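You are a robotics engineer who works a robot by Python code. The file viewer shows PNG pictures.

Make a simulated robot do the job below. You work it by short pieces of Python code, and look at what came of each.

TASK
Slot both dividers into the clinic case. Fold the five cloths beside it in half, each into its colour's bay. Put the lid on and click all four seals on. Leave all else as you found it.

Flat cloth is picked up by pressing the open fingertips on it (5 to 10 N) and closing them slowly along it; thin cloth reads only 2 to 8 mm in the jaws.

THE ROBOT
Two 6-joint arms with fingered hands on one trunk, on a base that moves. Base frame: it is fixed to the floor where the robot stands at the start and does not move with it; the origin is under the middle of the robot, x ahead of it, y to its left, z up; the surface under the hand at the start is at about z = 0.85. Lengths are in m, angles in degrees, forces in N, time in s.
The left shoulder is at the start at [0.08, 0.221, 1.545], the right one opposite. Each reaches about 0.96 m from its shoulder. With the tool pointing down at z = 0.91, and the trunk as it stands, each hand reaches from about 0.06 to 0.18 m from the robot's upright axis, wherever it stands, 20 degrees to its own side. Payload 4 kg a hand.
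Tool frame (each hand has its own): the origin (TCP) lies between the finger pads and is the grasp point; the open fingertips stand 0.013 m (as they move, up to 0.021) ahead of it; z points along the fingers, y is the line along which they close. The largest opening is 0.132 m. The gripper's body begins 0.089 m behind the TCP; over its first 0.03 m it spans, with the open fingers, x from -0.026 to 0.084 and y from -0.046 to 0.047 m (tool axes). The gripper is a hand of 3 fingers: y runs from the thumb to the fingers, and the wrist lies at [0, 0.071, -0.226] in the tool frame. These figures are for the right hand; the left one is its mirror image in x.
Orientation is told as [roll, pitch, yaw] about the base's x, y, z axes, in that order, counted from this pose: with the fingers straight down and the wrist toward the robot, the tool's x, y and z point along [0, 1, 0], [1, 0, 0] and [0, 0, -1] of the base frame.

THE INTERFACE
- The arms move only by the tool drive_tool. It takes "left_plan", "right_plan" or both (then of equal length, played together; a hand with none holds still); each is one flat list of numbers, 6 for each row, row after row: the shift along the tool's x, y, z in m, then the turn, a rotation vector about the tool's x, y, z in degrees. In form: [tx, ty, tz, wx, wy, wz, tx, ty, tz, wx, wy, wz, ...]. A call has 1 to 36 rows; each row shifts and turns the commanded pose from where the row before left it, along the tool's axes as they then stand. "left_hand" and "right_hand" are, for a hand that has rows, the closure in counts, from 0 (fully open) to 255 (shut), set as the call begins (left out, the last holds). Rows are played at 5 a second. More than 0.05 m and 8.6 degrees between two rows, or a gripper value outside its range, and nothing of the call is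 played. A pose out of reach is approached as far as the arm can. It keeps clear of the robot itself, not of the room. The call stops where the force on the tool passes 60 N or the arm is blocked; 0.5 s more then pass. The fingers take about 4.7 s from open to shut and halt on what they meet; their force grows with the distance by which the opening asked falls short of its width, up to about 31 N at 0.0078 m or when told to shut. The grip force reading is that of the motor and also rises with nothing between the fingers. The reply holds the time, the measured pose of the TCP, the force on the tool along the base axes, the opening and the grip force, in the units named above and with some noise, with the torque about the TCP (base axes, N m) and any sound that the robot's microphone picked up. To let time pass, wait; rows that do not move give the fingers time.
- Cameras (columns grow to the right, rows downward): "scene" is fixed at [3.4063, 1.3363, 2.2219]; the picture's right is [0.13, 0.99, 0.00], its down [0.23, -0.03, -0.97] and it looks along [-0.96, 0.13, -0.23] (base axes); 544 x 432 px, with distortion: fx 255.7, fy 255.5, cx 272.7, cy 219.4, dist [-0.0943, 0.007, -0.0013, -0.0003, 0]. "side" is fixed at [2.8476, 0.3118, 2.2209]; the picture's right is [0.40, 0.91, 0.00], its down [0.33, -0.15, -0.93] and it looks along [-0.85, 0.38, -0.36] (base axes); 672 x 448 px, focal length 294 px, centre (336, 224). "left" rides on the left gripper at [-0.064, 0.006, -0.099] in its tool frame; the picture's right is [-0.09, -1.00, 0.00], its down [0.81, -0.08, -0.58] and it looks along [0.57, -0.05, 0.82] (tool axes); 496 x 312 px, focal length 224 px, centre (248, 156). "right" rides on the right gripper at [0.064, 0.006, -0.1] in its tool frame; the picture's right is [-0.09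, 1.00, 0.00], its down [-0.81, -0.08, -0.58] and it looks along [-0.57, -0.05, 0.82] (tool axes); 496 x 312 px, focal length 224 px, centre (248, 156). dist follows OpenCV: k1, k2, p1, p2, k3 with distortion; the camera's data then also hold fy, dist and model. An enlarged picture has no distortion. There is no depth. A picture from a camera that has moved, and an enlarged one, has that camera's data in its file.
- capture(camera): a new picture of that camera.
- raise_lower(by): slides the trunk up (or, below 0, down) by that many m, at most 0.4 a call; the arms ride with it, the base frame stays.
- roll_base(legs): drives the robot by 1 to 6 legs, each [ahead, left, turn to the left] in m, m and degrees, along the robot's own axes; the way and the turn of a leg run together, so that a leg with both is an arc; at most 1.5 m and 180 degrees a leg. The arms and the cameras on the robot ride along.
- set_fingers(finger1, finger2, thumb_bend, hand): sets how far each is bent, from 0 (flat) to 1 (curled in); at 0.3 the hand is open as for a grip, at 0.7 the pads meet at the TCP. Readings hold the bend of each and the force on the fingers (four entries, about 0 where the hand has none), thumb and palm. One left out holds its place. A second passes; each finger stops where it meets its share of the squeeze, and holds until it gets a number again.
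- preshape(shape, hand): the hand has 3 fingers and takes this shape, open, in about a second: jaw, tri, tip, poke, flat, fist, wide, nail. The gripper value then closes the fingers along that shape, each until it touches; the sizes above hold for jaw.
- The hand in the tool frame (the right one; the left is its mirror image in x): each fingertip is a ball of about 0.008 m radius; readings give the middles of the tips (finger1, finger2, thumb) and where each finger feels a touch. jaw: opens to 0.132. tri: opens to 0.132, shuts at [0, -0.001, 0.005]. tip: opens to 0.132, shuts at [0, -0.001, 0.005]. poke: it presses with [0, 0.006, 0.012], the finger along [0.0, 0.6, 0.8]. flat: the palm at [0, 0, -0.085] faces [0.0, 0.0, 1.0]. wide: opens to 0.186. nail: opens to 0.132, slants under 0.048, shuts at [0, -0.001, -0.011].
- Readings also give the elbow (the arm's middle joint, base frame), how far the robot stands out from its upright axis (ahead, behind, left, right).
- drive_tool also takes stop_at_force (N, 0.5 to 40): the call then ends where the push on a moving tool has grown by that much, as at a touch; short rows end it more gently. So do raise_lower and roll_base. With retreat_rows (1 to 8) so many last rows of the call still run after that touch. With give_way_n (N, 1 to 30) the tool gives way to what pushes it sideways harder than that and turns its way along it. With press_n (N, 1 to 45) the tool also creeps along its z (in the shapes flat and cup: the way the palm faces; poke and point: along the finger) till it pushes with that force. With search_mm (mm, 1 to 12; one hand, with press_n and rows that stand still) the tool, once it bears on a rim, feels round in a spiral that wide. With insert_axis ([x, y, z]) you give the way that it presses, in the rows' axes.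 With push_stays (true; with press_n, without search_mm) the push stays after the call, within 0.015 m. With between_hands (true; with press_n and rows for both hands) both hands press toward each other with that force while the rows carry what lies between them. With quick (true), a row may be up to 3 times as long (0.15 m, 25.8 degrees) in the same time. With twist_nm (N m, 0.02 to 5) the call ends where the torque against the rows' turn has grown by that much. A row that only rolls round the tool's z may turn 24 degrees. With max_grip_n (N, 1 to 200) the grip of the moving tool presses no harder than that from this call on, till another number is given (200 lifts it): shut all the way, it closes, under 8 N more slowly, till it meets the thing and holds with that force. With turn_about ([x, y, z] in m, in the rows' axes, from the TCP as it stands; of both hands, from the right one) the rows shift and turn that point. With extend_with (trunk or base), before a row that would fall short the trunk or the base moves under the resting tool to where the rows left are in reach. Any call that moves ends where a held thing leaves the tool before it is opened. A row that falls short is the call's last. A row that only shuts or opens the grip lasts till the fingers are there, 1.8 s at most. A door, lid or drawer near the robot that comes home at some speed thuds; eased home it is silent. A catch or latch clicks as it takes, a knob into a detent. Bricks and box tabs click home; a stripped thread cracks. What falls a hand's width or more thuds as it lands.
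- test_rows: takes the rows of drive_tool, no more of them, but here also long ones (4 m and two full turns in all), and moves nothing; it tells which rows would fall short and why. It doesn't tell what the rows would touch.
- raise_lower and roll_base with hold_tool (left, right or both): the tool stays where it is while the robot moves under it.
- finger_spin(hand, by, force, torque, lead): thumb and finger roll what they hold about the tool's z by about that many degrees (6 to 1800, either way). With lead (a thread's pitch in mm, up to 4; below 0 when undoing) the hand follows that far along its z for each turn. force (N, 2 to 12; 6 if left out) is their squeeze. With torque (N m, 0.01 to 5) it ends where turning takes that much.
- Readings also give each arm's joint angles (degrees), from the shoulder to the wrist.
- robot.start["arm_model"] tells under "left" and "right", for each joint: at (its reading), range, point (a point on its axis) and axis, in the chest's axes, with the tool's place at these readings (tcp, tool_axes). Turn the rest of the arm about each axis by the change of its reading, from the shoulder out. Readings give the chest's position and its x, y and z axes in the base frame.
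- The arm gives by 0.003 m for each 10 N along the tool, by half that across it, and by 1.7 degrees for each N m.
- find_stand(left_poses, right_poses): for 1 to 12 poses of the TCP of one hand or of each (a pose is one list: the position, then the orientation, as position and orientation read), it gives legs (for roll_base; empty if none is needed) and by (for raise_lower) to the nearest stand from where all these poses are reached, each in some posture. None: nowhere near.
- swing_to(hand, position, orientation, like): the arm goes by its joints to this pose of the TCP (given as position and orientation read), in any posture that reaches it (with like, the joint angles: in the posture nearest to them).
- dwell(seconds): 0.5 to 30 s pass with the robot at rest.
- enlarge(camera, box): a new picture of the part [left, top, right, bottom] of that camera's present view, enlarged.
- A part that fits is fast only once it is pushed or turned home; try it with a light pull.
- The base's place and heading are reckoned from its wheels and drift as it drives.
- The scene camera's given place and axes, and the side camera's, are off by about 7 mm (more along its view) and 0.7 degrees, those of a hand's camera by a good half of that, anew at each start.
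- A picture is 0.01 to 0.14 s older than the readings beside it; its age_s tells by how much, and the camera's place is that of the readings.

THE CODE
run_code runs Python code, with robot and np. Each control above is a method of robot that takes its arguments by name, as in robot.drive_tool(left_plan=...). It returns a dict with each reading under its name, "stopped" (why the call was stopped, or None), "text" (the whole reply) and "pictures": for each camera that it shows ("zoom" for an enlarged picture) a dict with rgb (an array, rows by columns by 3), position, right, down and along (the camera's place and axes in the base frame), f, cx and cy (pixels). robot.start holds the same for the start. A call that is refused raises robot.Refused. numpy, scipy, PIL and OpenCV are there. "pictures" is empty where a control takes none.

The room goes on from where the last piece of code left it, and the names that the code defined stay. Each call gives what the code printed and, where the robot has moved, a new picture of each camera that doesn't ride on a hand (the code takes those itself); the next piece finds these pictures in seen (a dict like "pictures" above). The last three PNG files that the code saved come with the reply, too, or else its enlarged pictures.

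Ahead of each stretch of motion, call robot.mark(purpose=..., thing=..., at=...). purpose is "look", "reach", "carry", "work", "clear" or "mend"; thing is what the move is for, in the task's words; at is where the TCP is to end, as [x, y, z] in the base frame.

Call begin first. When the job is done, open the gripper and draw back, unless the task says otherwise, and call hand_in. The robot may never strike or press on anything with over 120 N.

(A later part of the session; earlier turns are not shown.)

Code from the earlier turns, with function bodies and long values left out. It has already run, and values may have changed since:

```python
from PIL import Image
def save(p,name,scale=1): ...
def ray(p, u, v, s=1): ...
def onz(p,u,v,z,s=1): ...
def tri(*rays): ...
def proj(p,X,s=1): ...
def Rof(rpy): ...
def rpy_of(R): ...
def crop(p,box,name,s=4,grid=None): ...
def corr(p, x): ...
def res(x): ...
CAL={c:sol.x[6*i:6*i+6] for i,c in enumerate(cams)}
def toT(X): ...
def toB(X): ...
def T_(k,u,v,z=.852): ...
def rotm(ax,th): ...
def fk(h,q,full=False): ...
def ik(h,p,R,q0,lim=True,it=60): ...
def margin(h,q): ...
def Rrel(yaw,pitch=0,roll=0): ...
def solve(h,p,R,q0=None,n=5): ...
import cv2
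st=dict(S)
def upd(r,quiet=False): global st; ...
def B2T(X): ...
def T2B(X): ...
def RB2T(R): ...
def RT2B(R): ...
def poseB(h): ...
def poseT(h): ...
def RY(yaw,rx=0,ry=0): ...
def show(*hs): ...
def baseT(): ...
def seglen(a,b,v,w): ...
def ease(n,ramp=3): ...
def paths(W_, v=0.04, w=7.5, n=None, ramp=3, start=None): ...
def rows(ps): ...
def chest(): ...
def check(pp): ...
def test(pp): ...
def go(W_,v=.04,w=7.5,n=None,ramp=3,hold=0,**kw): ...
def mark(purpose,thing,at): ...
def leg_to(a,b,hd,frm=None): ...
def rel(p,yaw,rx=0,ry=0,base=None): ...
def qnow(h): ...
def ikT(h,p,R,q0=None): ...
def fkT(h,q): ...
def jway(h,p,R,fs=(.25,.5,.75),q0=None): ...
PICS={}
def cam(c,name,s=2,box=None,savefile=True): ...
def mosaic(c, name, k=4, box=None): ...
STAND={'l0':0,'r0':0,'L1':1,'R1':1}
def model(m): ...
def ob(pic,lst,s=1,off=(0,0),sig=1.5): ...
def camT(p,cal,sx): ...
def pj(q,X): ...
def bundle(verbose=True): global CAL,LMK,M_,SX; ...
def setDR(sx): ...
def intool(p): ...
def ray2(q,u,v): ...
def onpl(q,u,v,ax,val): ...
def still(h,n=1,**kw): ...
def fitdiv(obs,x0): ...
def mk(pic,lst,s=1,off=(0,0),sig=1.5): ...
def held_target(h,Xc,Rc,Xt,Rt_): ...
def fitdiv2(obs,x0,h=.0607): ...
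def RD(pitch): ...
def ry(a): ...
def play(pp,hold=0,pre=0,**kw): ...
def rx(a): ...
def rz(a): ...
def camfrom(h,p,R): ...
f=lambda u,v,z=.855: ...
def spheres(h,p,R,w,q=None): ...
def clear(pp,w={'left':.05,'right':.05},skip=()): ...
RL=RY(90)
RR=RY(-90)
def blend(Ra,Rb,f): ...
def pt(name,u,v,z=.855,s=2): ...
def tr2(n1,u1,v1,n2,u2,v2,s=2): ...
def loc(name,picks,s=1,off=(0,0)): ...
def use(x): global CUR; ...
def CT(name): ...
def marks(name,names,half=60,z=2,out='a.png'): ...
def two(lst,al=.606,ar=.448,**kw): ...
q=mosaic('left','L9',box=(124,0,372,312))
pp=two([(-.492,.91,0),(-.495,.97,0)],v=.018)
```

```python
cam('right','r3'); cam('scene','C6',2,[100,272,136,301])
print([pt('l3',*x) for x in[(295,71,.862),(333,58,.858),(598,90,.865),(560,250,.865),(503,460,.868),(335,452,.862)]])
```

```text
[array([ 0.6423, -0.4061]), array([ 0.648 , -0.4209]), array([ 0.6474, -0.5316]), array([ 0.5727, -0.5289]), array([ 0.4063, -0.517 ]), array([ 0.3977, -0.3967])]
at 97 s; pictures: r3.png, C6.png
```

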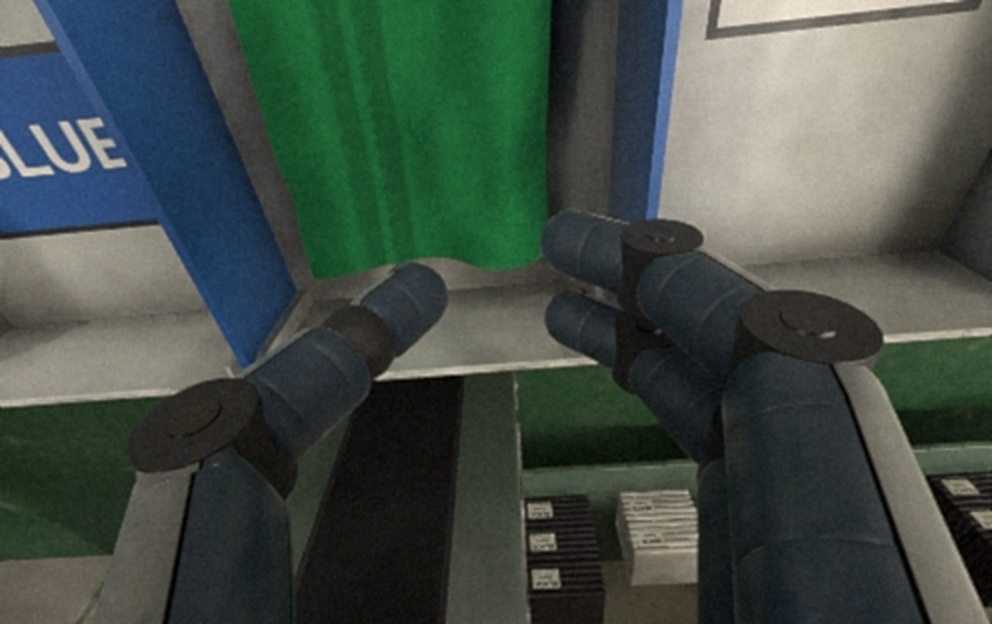

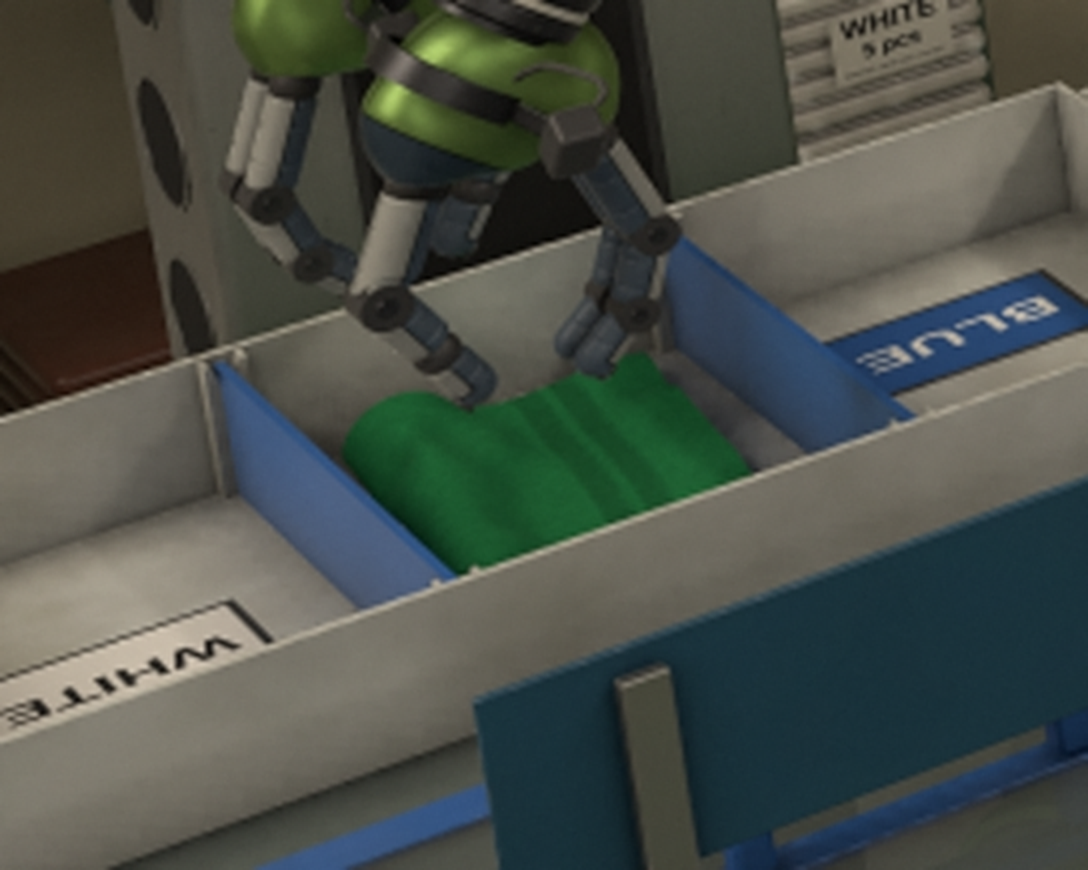

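```python
A0,A1,B0,B1=.33,.92,.13,.75
def ortho(name,z=.855,box=(A0,A1,B0,B1),res=.001,x=None):
    p=PICS[name]; q=CT(name) if x is None else camT(p,CAL[p['cam']],x)
    aa=np.arange(box[1],box[0],-res); bb=np.arange(box[3],box[2],-res); A,B=np.meshgrid(aa,bb,indexing='ij')
    X=np.stack([A.ravel(),B.ravel(),np.full(A.size,z)],1); uv=pj(q,X)-.5; bad=(X-q['position'])@q['along']<=0.01; uv[bad]=-99
    return cv2.remap(p['rgb'],uv[:,0].reshape(A.shape).astype('f4'),uv[:,1].reshape(A.shape).astype('f4'),cv2.INTER_LINEAR),aa,bb
cam('side','S7',2,[205,232,317,307],savefile=False)
im,aa,bb=ortho('S7')
def cmask(im,c):
    h=cv2.cvtColor(cv2.GaussianBlur(im,(3,3),0),cv2.COLOR_RGB2HSV).astype(int); H,Sa,V=h[...,0],h[...,1],h[...,2]
    return {'blue':(H>98)&(H<120)&(Sa>140),'yellow':(H>17)&(H<30)&(Sa>150),'pink':((H>165)|(H<6))&(Sa>60)&(V>70),'white':(Sa<45)&(V>165)}[c]
CL={'blue':(.485,.298),'pink':(.484,.579),'yellow':(.754,.298),'white':(.754,.579)}
def edges(im,aa,bb,c,a):
    m=cmask(im,c); i=np.argmin(abs(aa-a)); row=m[i-8:i+9].mean(0)>.5; row&=abs(bb-CL[c][1])<.138
    return (bb[row].max(),bb[row].min()) if row.any() else None
for c,(a,b) in CL.items():
    m=cmask(im,c); j=np.argmin(abs(bb-(b-.1))); col=m[:,j]&(abs(aa-a)<.135)
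    print(c,[np.round(edges(im,aa,bb,c,a+d),4) if edges(im,aa,bb,c,a+d) else None for d in(-.11,-.08,0,.08,.11)],aa[col].min().round(3),aa[col].max().round(3))
MAP=im.copy(); Image.fromarray(im).resize((930,885)).save('a.png')
mark('reach','blue cloth',[.405,.298,.97])
upd(robot.roll_base(legs=[leg_to(.2,.33,0)])); print(baseT()); show()
cam('left','l3'); im2,_,_=ortho('l3'); Image.fromarray(np.hstack([im2,(im2*.5+MAP*.5).astype('u1')])).save('b.png')
```

```text
blue [array([0.423, 0.174]), array([0.421, 0.173]), array([0.418, 0.165]), array([0.414, 0.168]), array([0.416, 0.168])] 0.359 0.607
pink [array([0.705, 0.453]), array([0.703, 0.45 ]), array([0.701, 0.442]), array([0.696, 0.444]), array([0.699, 0.444])] 0.354 0.608
yellow [array([0.424, 0.174]), array([0.422, 0.173]), array([0.42 , 0.163]), array([0.37 , 0.166]), array([0.288, 0.167])] 0.625 0.878
white [array([0.705, 0.457]), array([0.703, 0.456]), array([0.716, 0.446]), array([0.639, 0.585]), None] 0.625 0.819
t 100.9 stopped: None
[ 0.2049  0.3179 -0.7649]
left [0.6093 0.1867 0.9699] [-0.1  0.2 90.2] F [1.5 1.1 1.2] M [-0.16  0.24 -0.05] w 0.025 g 0.1 ff [0.0, 0.0, 0.0, 0.0, 0.1, 0.0] q [-40.1, 6.5, 0.0, 92.9, 30.6, -72.9, 128.8]
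right [0.4511 0.1871 0.9697] [  0.    0.1 -90. ] F [ 0.2 -0.1  0. ] M [-0.01  0.02  0.  ] w 0.024 g 0.0 ff [0.1, 0.1, 0.0, 0.0, 0.0, 0.0] q [-8.2, -33.2, 0.0, 127.1, 39.6, -88.1, 98.2]
at 101 s; pictures: scene, side, a.png, l3.png, b.png
```

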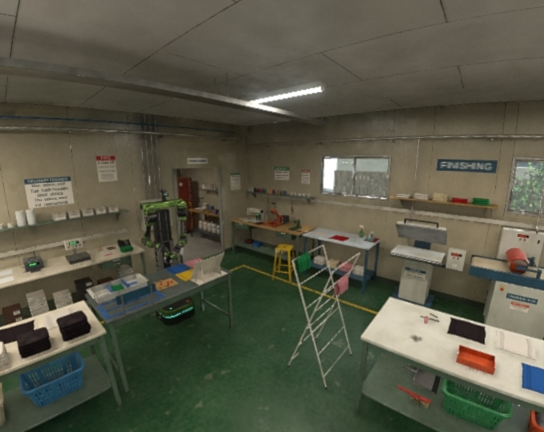

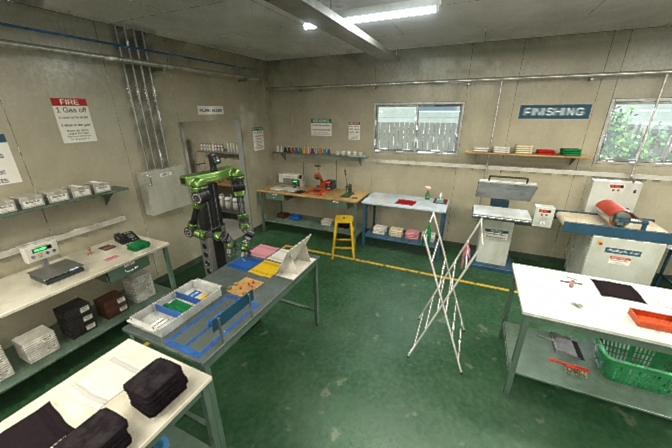

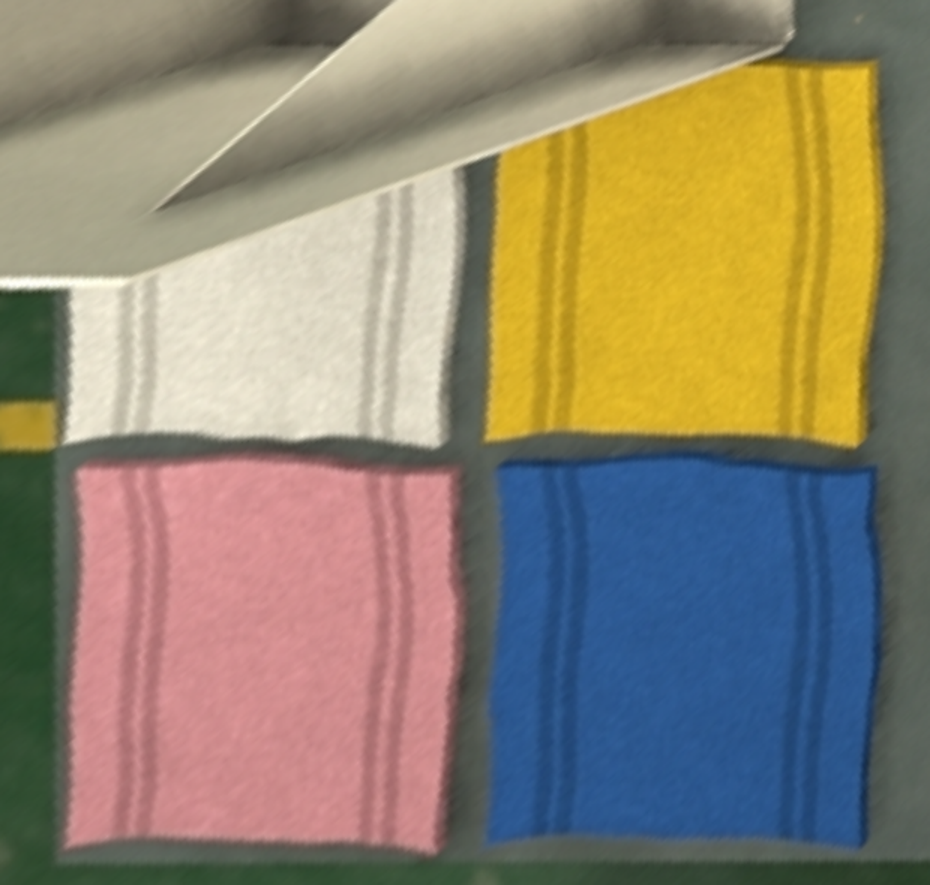

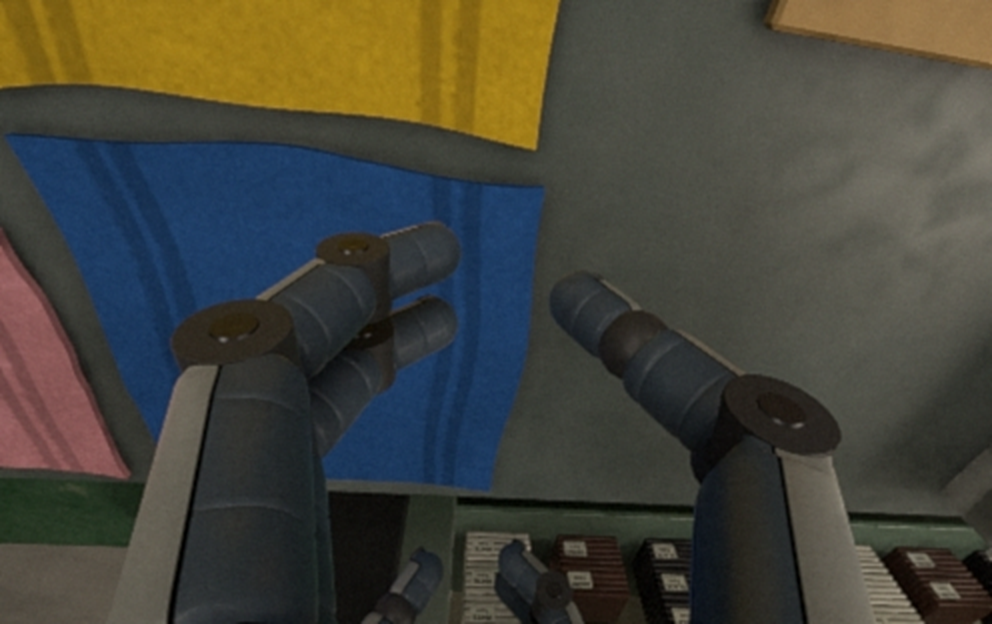

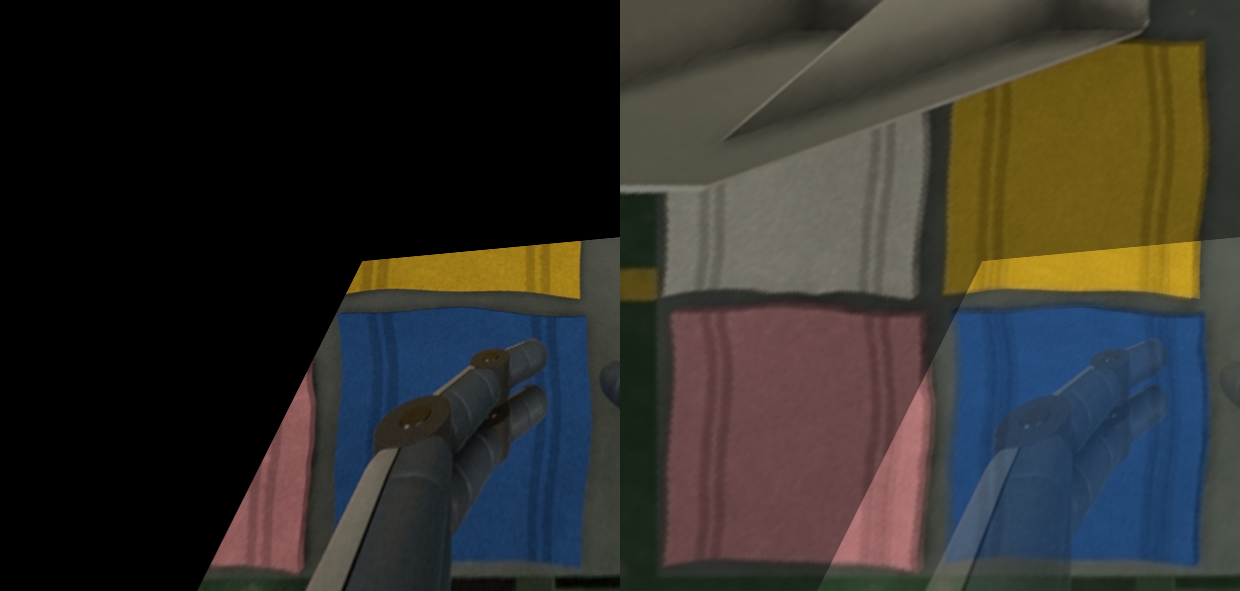

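```python
print([edges(im2,aa,bb,'blue',a) for a in(.405,.485,.565,.595)]); m=cmask(im2,'blue'); j=np.argmin(abs(bb-.18)); print(aa[m[:,j]].min(),aa[m[:,j]].max())
RLp=rx(1.0)@RL; RRp=rx(-.6)@RR
def approach(thing,ac,bn,bf,via=None):
    gl=np.array([ac+.079,bf,.8705]); gr=np.array([ac-.079,bn,.8705]); mark('reach',thing,gr)
    pl,_=poseT('left'); pr,_=poseT('right')
    pp=paths({'left':[(gl+[0,0,.04]+(pl-gl)*[.08,.08,0],RLp),(gl,RLp)],'right':[(gr+[0,0,.04]+(pr-gr)*[.08,.08,0],RRp),(gr,RRp)]},v=.022); check(pp); clear(pp,skip=('table',)); return pp
def pinch(thing):
    mark('work',thing+' (pinch its middle)',poseT('right')[0]-[0,0,.005])
    still(['left','right'],7,press_n=8)
    still(['left','right'],9,press_n=8,left_hand=255,right_hand=255)
pp=approach('blue cloth',.4815,.2935+.007,.287+.007)
```

```text
[(np.float64(0.4139999999999997), np.float64(0.16999999999999948)), (np.float64(0.4119999999999997), np.float64(0.16099999999999948)), (np.float64(0.4079999999999997), np.float64(0.16499999999999948)), (np.float64(0.4099999999999997), np.float64(0.16499999999999948))]
0.35599999999999954 0.6029999999999998
left 10 rows; min margin 40.7 at 2 max err 0.0001 max dq 3 end q [-32.  -7.  91.  36. -66. 113.]
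right 10 rows; min margin 20.4 at 0 max err 0.0002 max dq 8 end q [-49. -28. 108.  32. -53. 124.]
{'arms': (0.026, 10)}
at 101 s; pictures: none, as the robot has not moved
```

```python
play(pp,left_hand=158,right_hand=158)
pinch('blue cloth'); print(st['left_fingertips'],st['right_fingertips'])
cam('left','l4')
def lift(thing,b=None,xl=.404,z=1.07):
    pl,Rl=poseT('left'); pr,Rr=poseT('right'); c=baseT()
    tl,R1_=rel([xl,0 if b is None else b,z],90); tr,R2_=rel([xl-.157,0 if b is None else b,z],-90)
    mark('work',thing+' (fold by lifting its middle)',tr)
    pp=paths({'left':[(pl+[0,0,.03],Rl),(pl+[0,0,.125],Rl),(tl,R1_)],'right':[(pr+[0,0,.03],Rr),(pr+[.001,0,.125],Rr),(tr,R2_)]},v=.016,ramp=5); check(pp); return pp
if min(st['left_width'],st['right_width'])>.005:
    play(lift('blue cloth'))
cam('left','l3'); cam('side','S6',2,[200,222,266,266]);
```

```text
t 103.4 stopped: None
  | left joints allow a turn about the tool's z of: [90.0, -40.0]
  | right joints allow a turn about the tool's z of: [20.0, -100.0]
left [0.5601 0.2952 0.8705] [-0.1 -0.9 90.1] F [1.7 1.3 1.2] M [-0.2   0.26 -0.06] w 0.0493 g 0.2 ff [0.1, 0.0, 0.1, 0.1, 0.0, 0.1] q [-32.0, -7.7, 0.0, 92.2, 35.6, -65.3, 113.0]
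right [0.4021 0.3016 0.8709] [ -0.1  -0.7 -90. ] F [ 0.1 -0.9  0.2] M [0.15 0.02 0.  ] w 0.0495 g 0.1 ff [0.0, 0.0, 0.0, 0.0, 0.1, 0.1] q [-49.5, -28.5, 0.0, 107.9, 31.8, -52.4, 125.2]
t 105.0 stopped: None
  | left joints allow a turn about the tool's z of: [90.0, -40.0]
  | right joints allow a turn about the tool's z of: [20.0, -100.0]
left [0.5603 0.2952 0.8665] [-0.2 -0.9 90.1] F [1.  1.9 6.4] M [-0.22  0.22 -0.04] w 0.05 g 0.1 ff [0.0, 0.0, 0.1, 0.0, 0.0, 0.0] q [-31.9, -7.6, 0.0, 91.3, 35.8, -64.7, 112.5]
right [0.4021 0.3021 0.8665] [  0.   -0.6 -90.1] F [ 0.1 -0.6  7. ] M [ 0.07  0.03 -0.02] w 0.0505 g 0.1 ff [0.0, 0.0, 0.0, 0.1, 0.1, 0.0] q [-49.5, -28.3, 0.0, 107.0, 32.2, -51.6, 124.7]
t 108.9 stopped: None
  | left joints allow a turn about the tool's z of: [90.0, -40.0]
  | right joints allow a turn about the tool's z of: [20.0, -100.0]
left [0.5598 0.2954 0.8633] [-0.2 -0.9 90.1] F [0.1 3.8 9.5] M [-0.21  0.26 -0.05] w 0.0125 g 31.4 ff [0.0, 0.1, 0.0, 0.0, 0.0, 0.0] q [-31.9, -7.5, 0.0, 90.6, 36.0, -64.2, 112.1]
right [0.4015 0.3019 0.8637] [  0.   -0.7 -90.1] F [-0.6 -2.5  7.9] M [ 0.06 -0.01 -0.02] w 0.016 g 30.8 ff [0.1, 0.0, 0.0, 0.0, 0.0, 0.0] q [-49.6, -28.2, 0.0, 106.4, 32.2, -51.3, 124.6]
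[[-0.0116, 0.0017, 0.0015], [0.0119, 0.0015, 0.0011], [0.0001, -0.0116, -0.0002]] [[0.0122, 0.0109, 0.0027], [-0.0118, 0.0091, 0.0017], [0.0011, -0.0063, -0.0018]]
left 17 rows; min margin 18.2 at 16 max err 0.0002 max dq 3 end q [-24.   1. 117.  36. -97. 126.]
right 17 rows; min margin 10.9 at 16 max err 0.0001 max dq 3 end q [-41. -20. 136.  29. -87. 137.]
t 113.0 stopped: None
  | left joints allow a turn about the tool's z of: [30.0, -40.0]
  | right joints allow a turn about the tool's z of: [30.0, -40.0]
left [0.6105 0.313  1.0673] [ 0.2  0.2 89.1] F [0.8 1.3 1. ] M [-0.2   0.19 -0.05] w 0.011 g 31.5 ff [0.1, 0.0, 0.0, 0.0, 0.0, 0.0] q [-24.5, 0.0, 0.0, 117.3, 36.3, -96.6, 125.5]
right [0.452  0.3148 1.0668] [  0.3  -0.1 -90.5] F [ 0.3 -0.5 -0.6] M [ 0.09 -0.04  0.  ] w 0.0118 g 31.1 ff [0.1, 0.0, 0.0, 0.1, 0.0, 0.0] q [-42.3, -21.3, 0.0, 136.4, 28.3, -86.2, 137.5]
at 114 s; pictures: scene, side, l4.png, l3.png, S6.png
```

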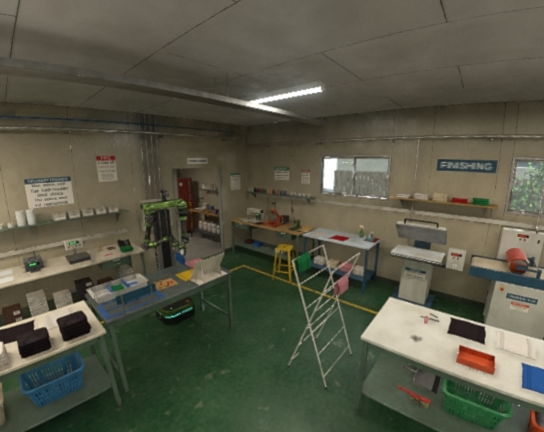

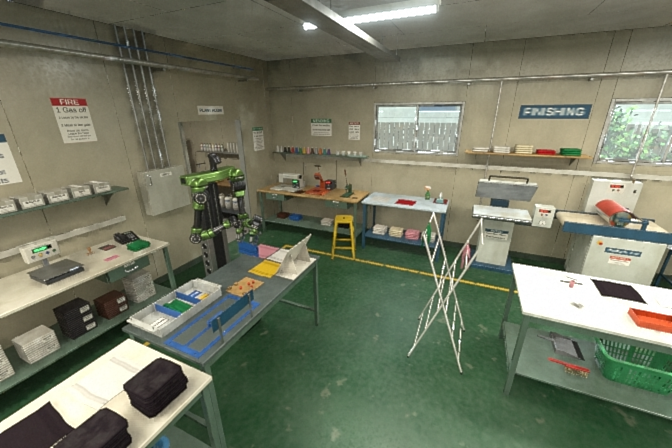

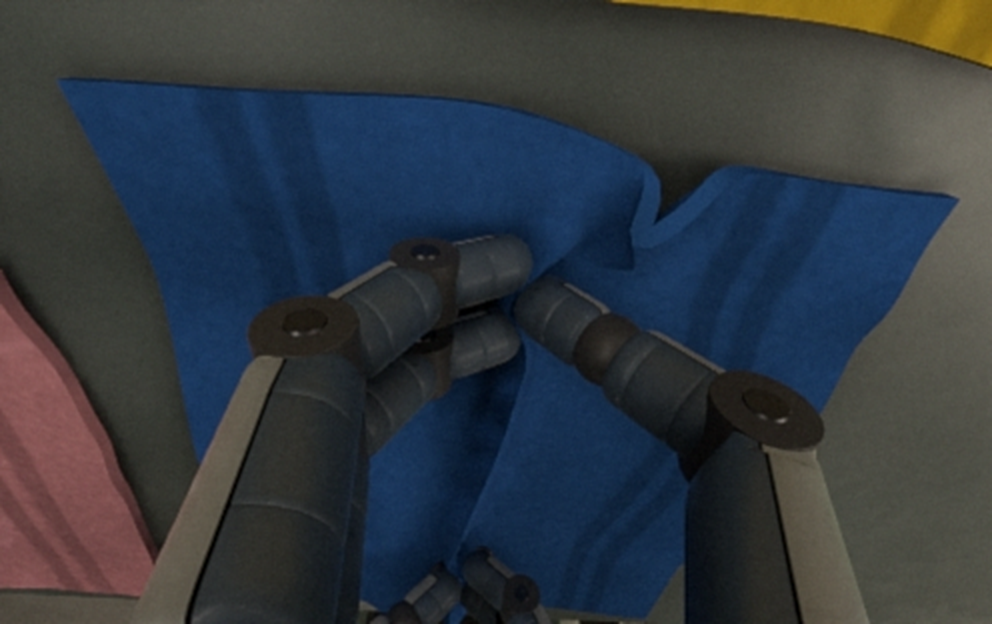

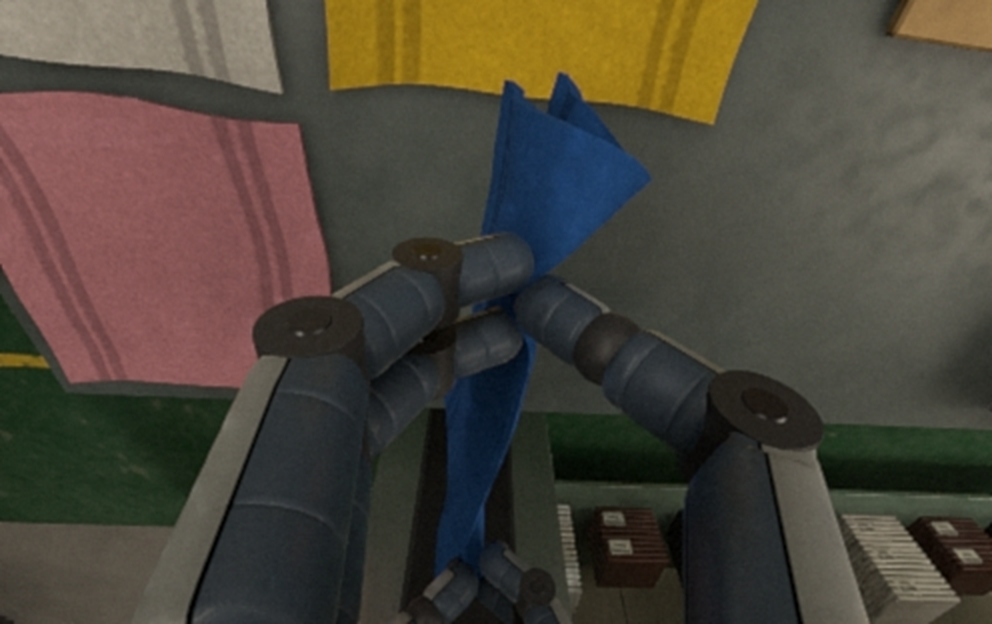

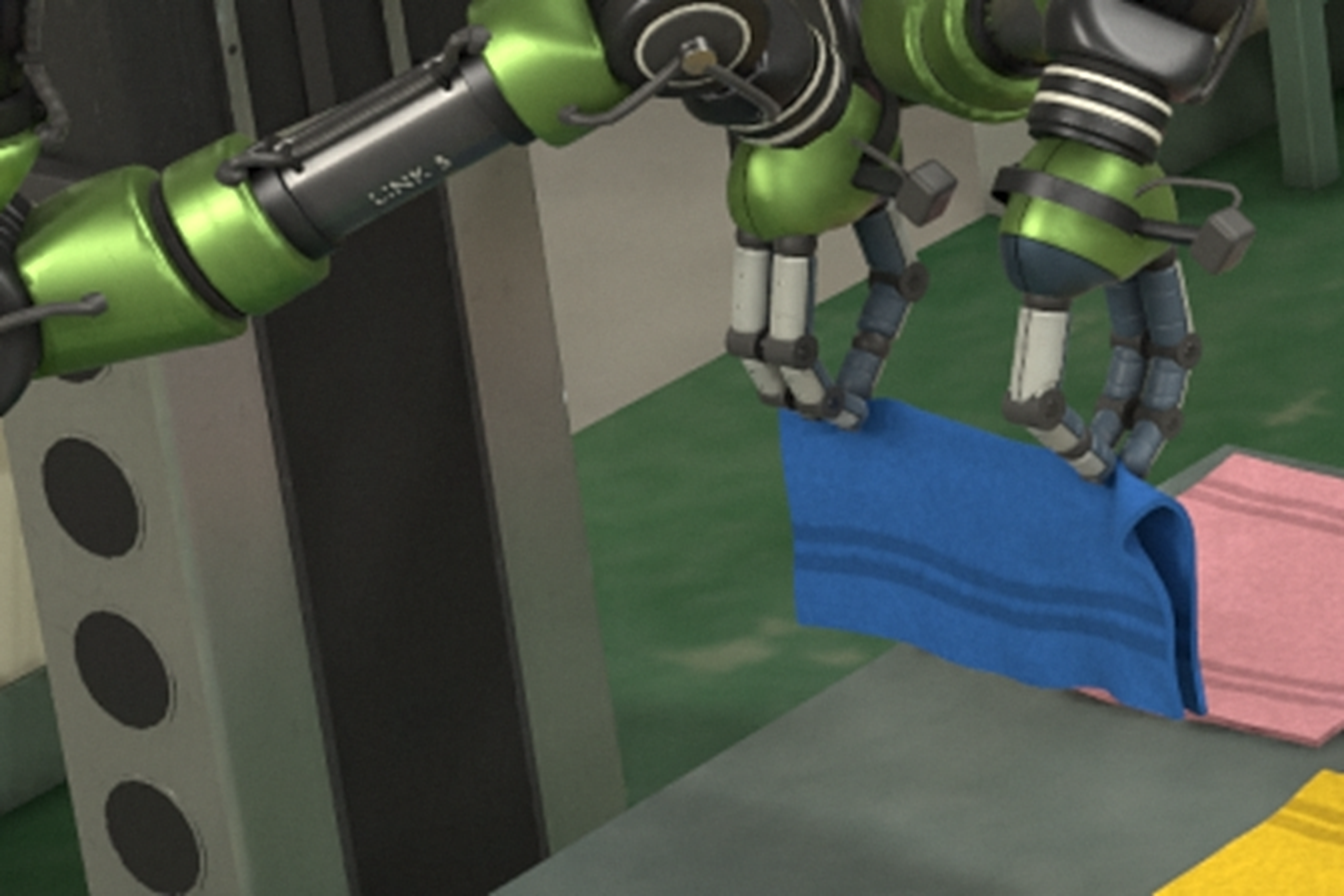

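```python
mark('carry','blue cloth',[.448,-.22,1.07])
upd(robot.roll_base(legs=[leg_to(.202,-.228,0)])); print(baseT()); show()
cam('side','S6',2,[152,255,218,299]); cam('scene','C6',2,[110,252,152,286])
q=mosaic('left','L8'); save(q,'a.png',.6)
```

```text
t 117.1 stopped: None
[ 0.2076 -0.2208  0.9351]
left [ 0.612  -0.213   1.0667] [ 0.2  0.1 90.6] F [1.3 1.1 0.9] M [-0.16  0.24 -0.05] w 0.011 g 31.3 ff [0.1, 0.0, 0.0, 0.1, 0.0, 0.0] q [-24.6, -0.1, 0.0, 117.2, 36.2, -96.6, 125.5]
right [ 0.4542 -0.2155  1.0674] [  0.3  -0.2 -89. ] F [ 0.7 -0.4 -0.2] M [0.05 0.05 0.01] w 0.0118 g 31.3 ff [0.0, 0.0, 0.0, 0.0, 0.1, 0.1] q [-42.2, -21.3, 0.0, 136.5, 28.4, -86.3, 137.4]
at 119 s; pictures: scene, side, S6.png, C6.png, a.png
```

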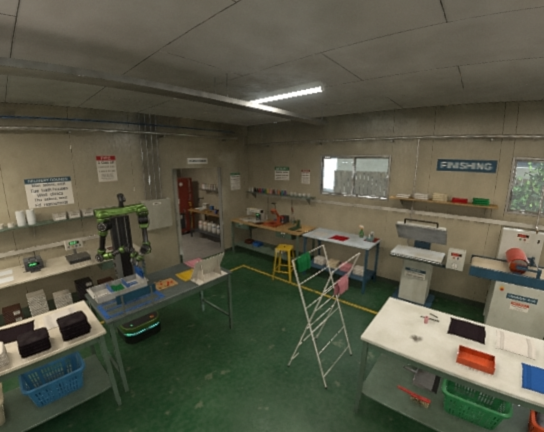

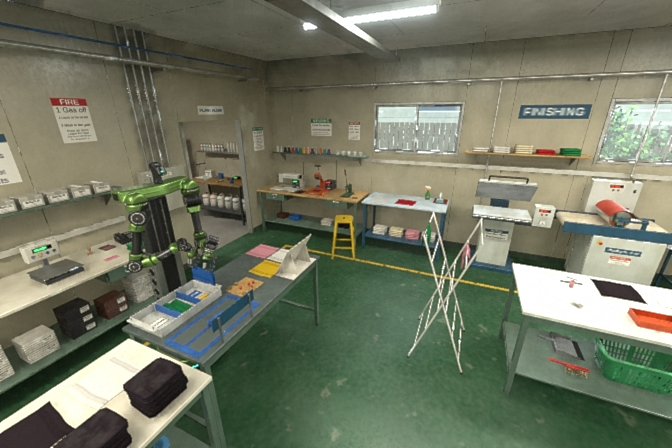

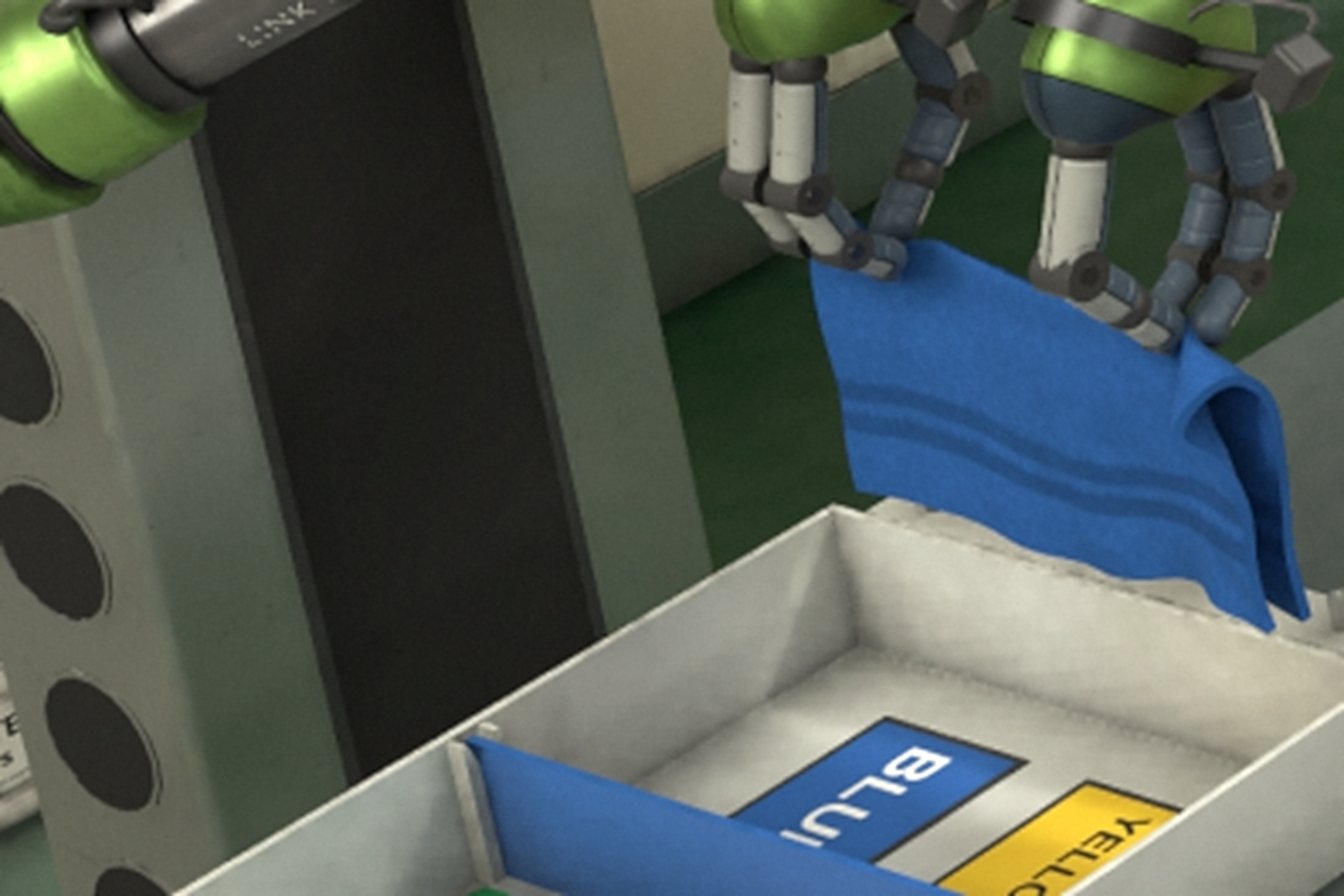

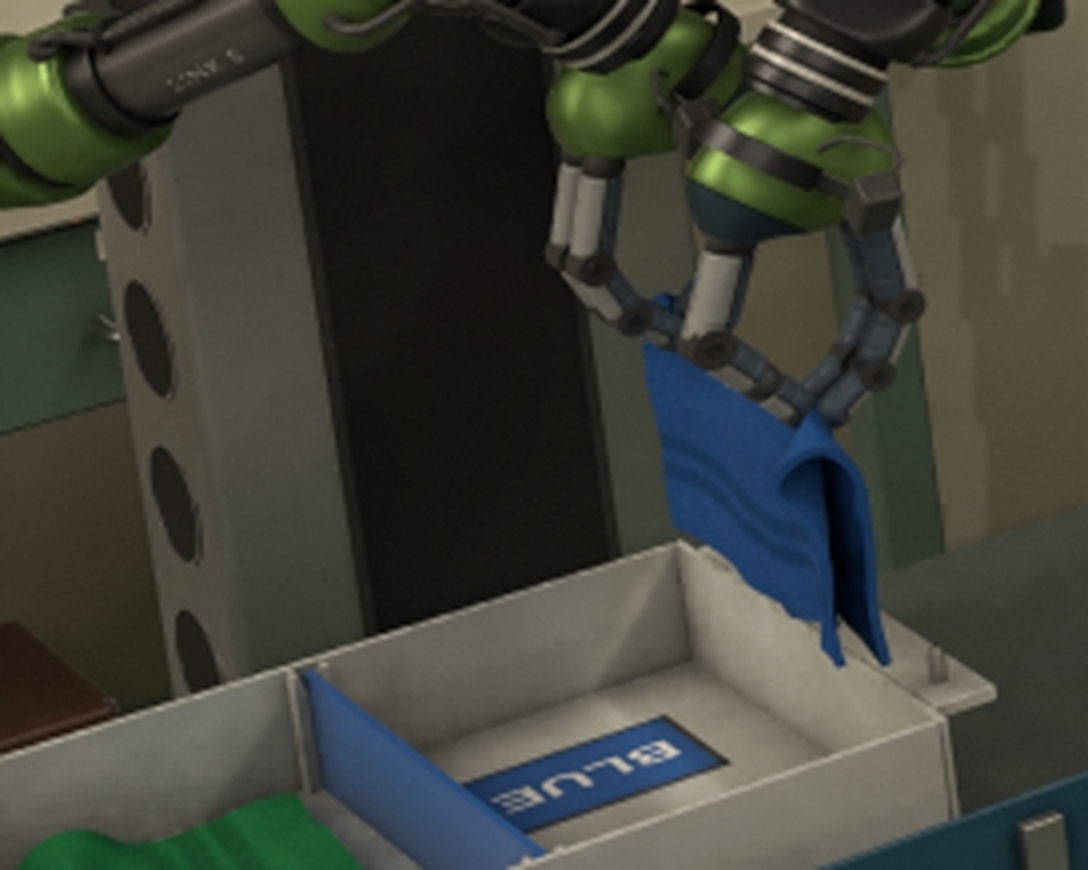

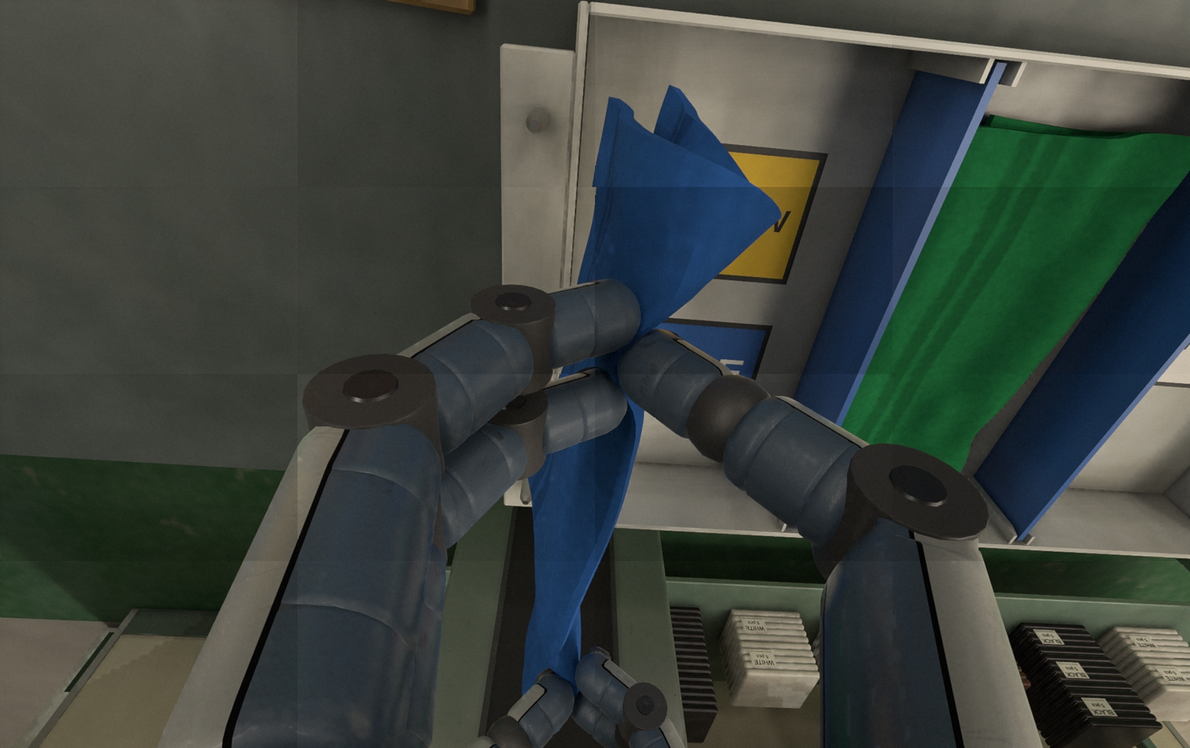

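```python
use(loc('L8',[('pinLF',536,125),('ctLF',579,1),('flLF',501,46),('slotLF',1001,61),('slotRN',1021,541)],s=.6)); show()
for a in[(1272,630,841,665),(1306,618,887,664),(857,490,673,527)]: print(tr2('S6',a[0],a[1],'C6',a[2],a[3]))
q=CT('L8'); print(tri(ray2(q,611/.6,98/.6),ray2(CT('S6'),1306/2,618/2)),tri(ray2(q,674/.6,87/.6),ray2(CT('S6'),1272/2,630/2)))
```

```text
drift [-0.0029 -0.0018 -0.6311] res [-3.3  0.6 -0.2  1.7 -1.8  0.5  6.1 -2.1 -1.2  5.2]
left [ 0.6103 -0.2119  1.0667] [ 0.2  0.1 90.2] F [1.3 1.1 0.9] M [-0.16  0.24 -0.05] w 0.011 g 31.3 ff [0.1, 0.0, 0.0, 0.1, 0.0, 0.0] q [-24.6, -0.1, 0.0, 117.2, 36.2, -96.6, 125.5]
right [ 0.4525 -0.2131  1.0674] [  0.3  -0.2 -89.4] F [ 0.7 -0.4 -0.2] M [0.05 0.05 0.01] w 0.0118 g 31.3 ff [0.0, 0.0, 0.0, 0.0, 0.1, 0.1] q [-42.2, -21.3, 0.0, 136.5, 28.4, -86.3, 137.4]
(array([ 0.6555, -0.2356,  0.951 ]), [0.0004, 0.0004])
(array([ 0.6467, -0.212 ,  0.94  ]), [0.0006, 0.0006])
(array([ 0.4107, -0.2163,  0.9412]), [0.0007, 0.0007])
(array([ 0.6491, -0.2142,  0.9423]), [0.0005, 0.0005]) (array([ 0.6557, -0.2359,  0.9514]), [0.0003, 0.0003])
at 119 s; pictures: none, as the robot has not moved
```

```python
mark('carry','blue cloth',[.447,-.318,.885])
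pp=two([(-.222,1.03,0),(-.203,1.0,0),(-.200,.982,0),(-.204,.971,0),(-.222,.953,0),(-.252,.924,0),(-.288,.896,0),(-.318,.885,0)],al=.605,ar=.447,v=.013); check(pp); play(pp)
cam('left','l3'); cam('side','S6',2,[156,270,222,314]); cam('right','r3');
```

```text
left 20 rows; min margin 19.0 at 0 max err 0.0001 max dq 3 end q [-38.   6.  79.  35. -63. 118.]
right 20 rows; min margin 11.3 at 0 max err 0.0001 max dq 4 end q [-16. -31. 111.  40. -73.  96.]
t 123.7 stopped: None
  | left joints allow a turn about the tool's z of: [110.0, -40.0]
  | right joints allow a turn about the tool's z of: [40.0, -70.0]
left [ 0.6047 -0.3194  0.8847] [ 0.3  0.  90.2] F [0.5 1.5 1.2] M [-0.21  0.17 -0.04] w 0.011 g 31.1 ff [0.0, 0.1, 0.0, 0.0, 0.0, 0.1] q [-38.6, 5.2, 0.0, 80.4, 34.6, -62.9, 118.6]
right [ 0.4471 -0.3182  0.8847] [  0.2   0.  -89.9] F [0.8 0.1 0.3] M [-0.03  0.08  0.02] w 0.0118 g 30.6 ff [0.0, 0.1, 0.0, 0.0, 0.0, 0.0] q [-16.4, -31.5, 0.0, 111.8, 40.4, -71.7, 96.4]
at 124 s; pictures: scene, side, l3.png, S6.png, r3.png
```

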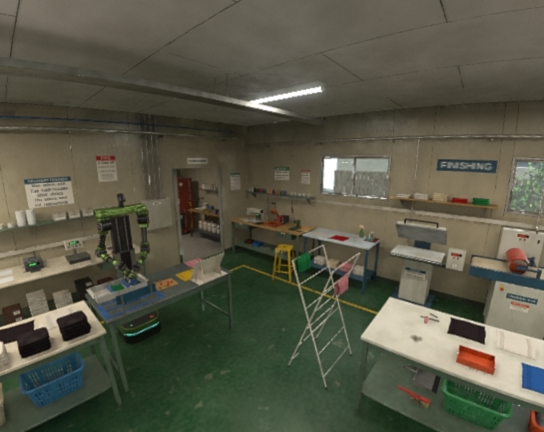

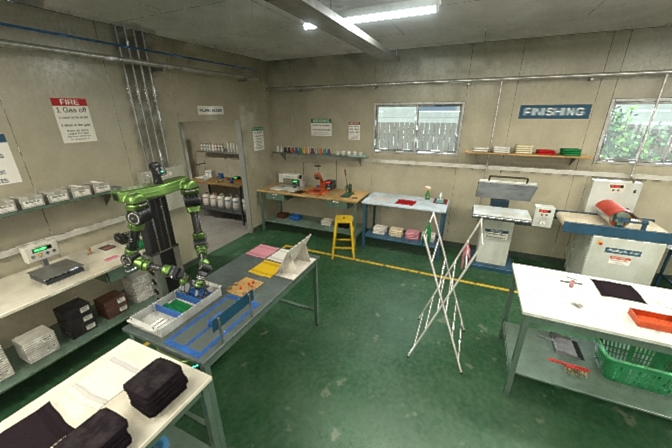

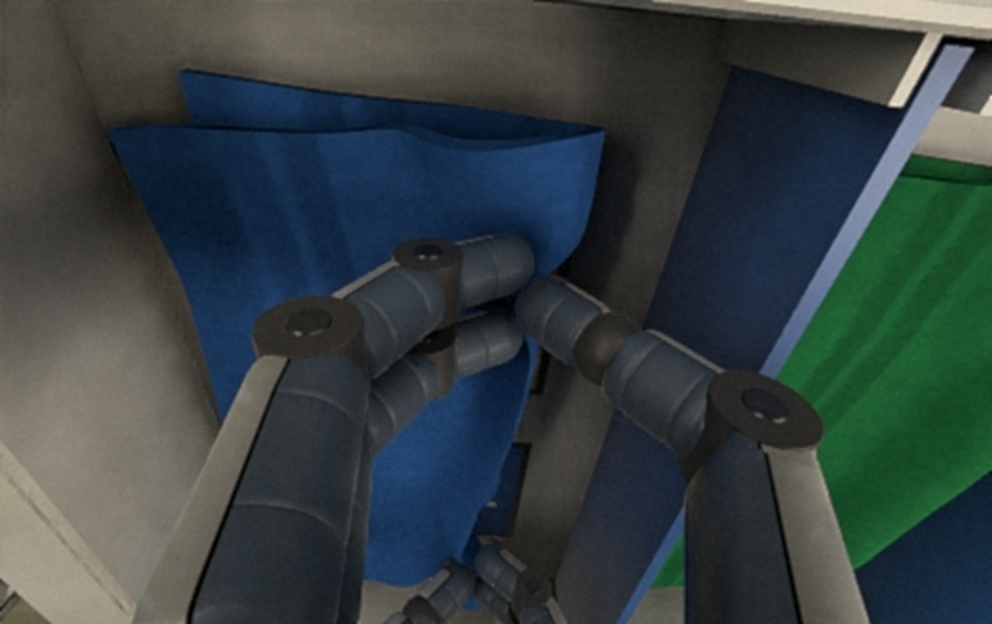

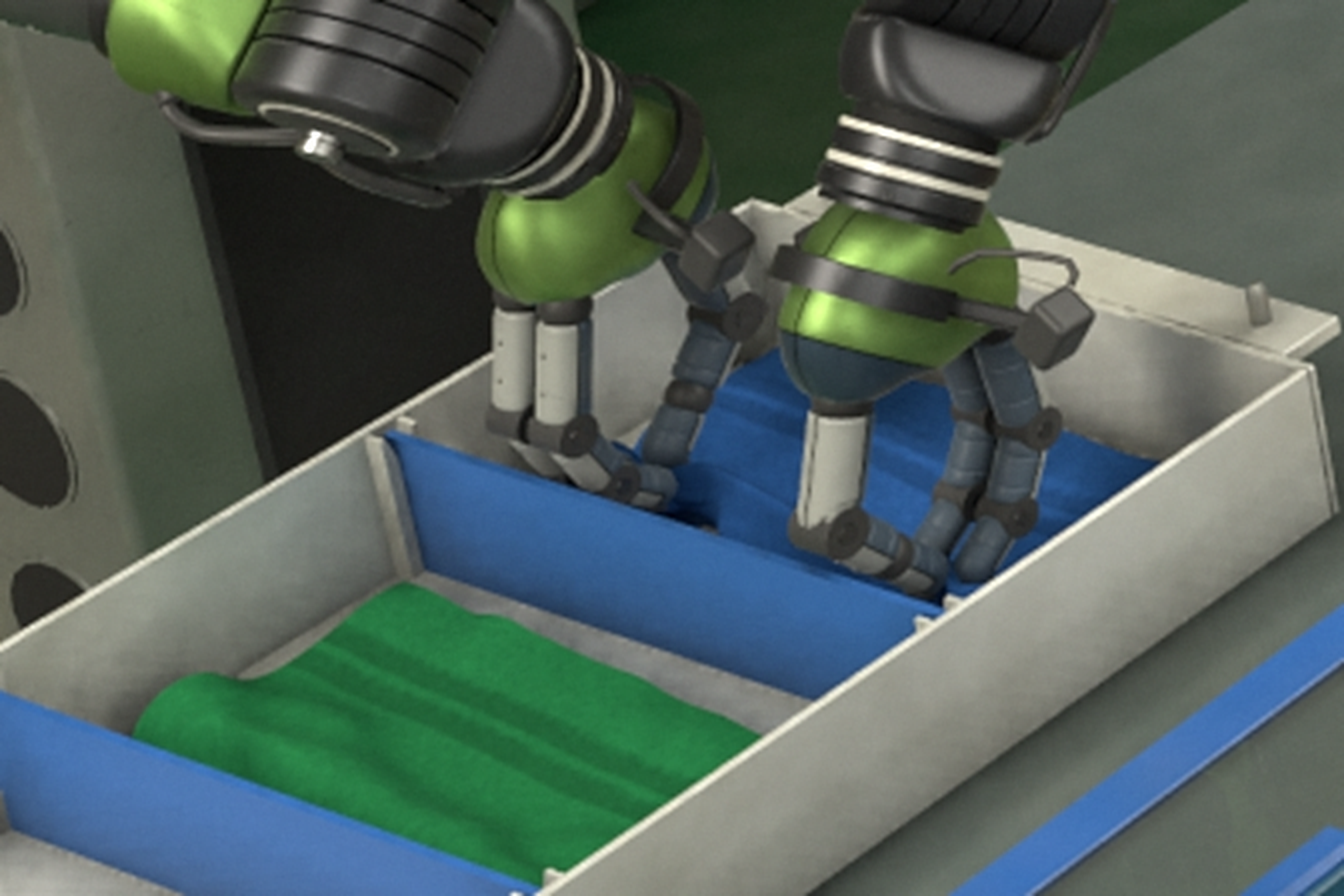

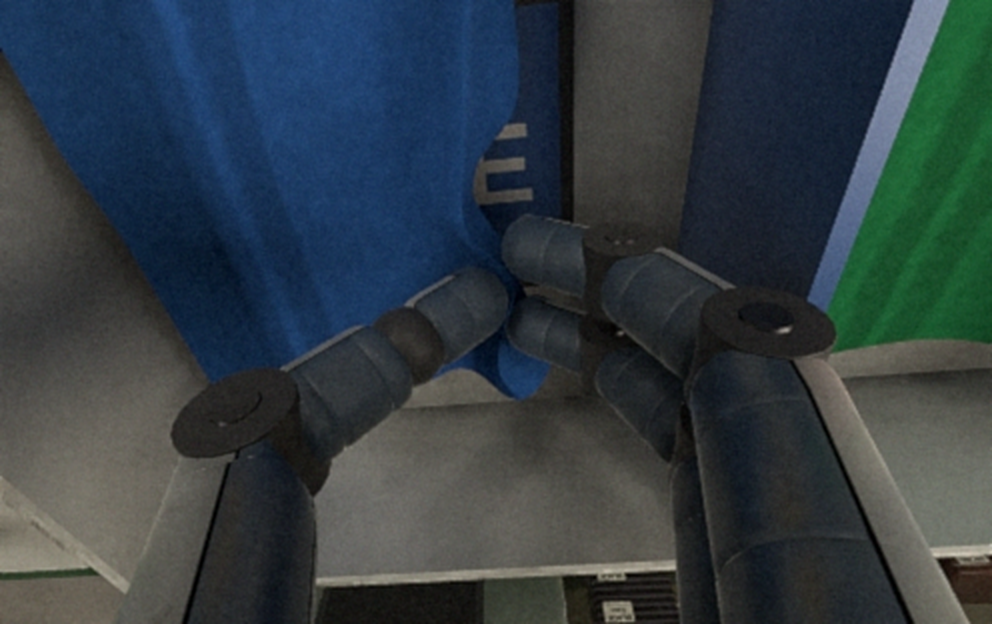

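```python
print('top corner',pt('l3',112,129,.862),'bottom corner',pt('l3',182,71,.858),'fold',pt('l3',605,130,.868),'near',pt('r3',205,378,.862),pt('r3',0,50,.862))
q=mosaic('left','L9',box=(0,0,372,234)); save(q,'a.png',.8)
```

```text
top corner [ 0.6353 -0.2139] bottom corner [ 0.6501 -0.2337] fold [ 0.648  -0.3403] near [ 0.4075 -0.21  ] [ 0.5109 -0.2102]
at 124 s; pictures: a.png
```

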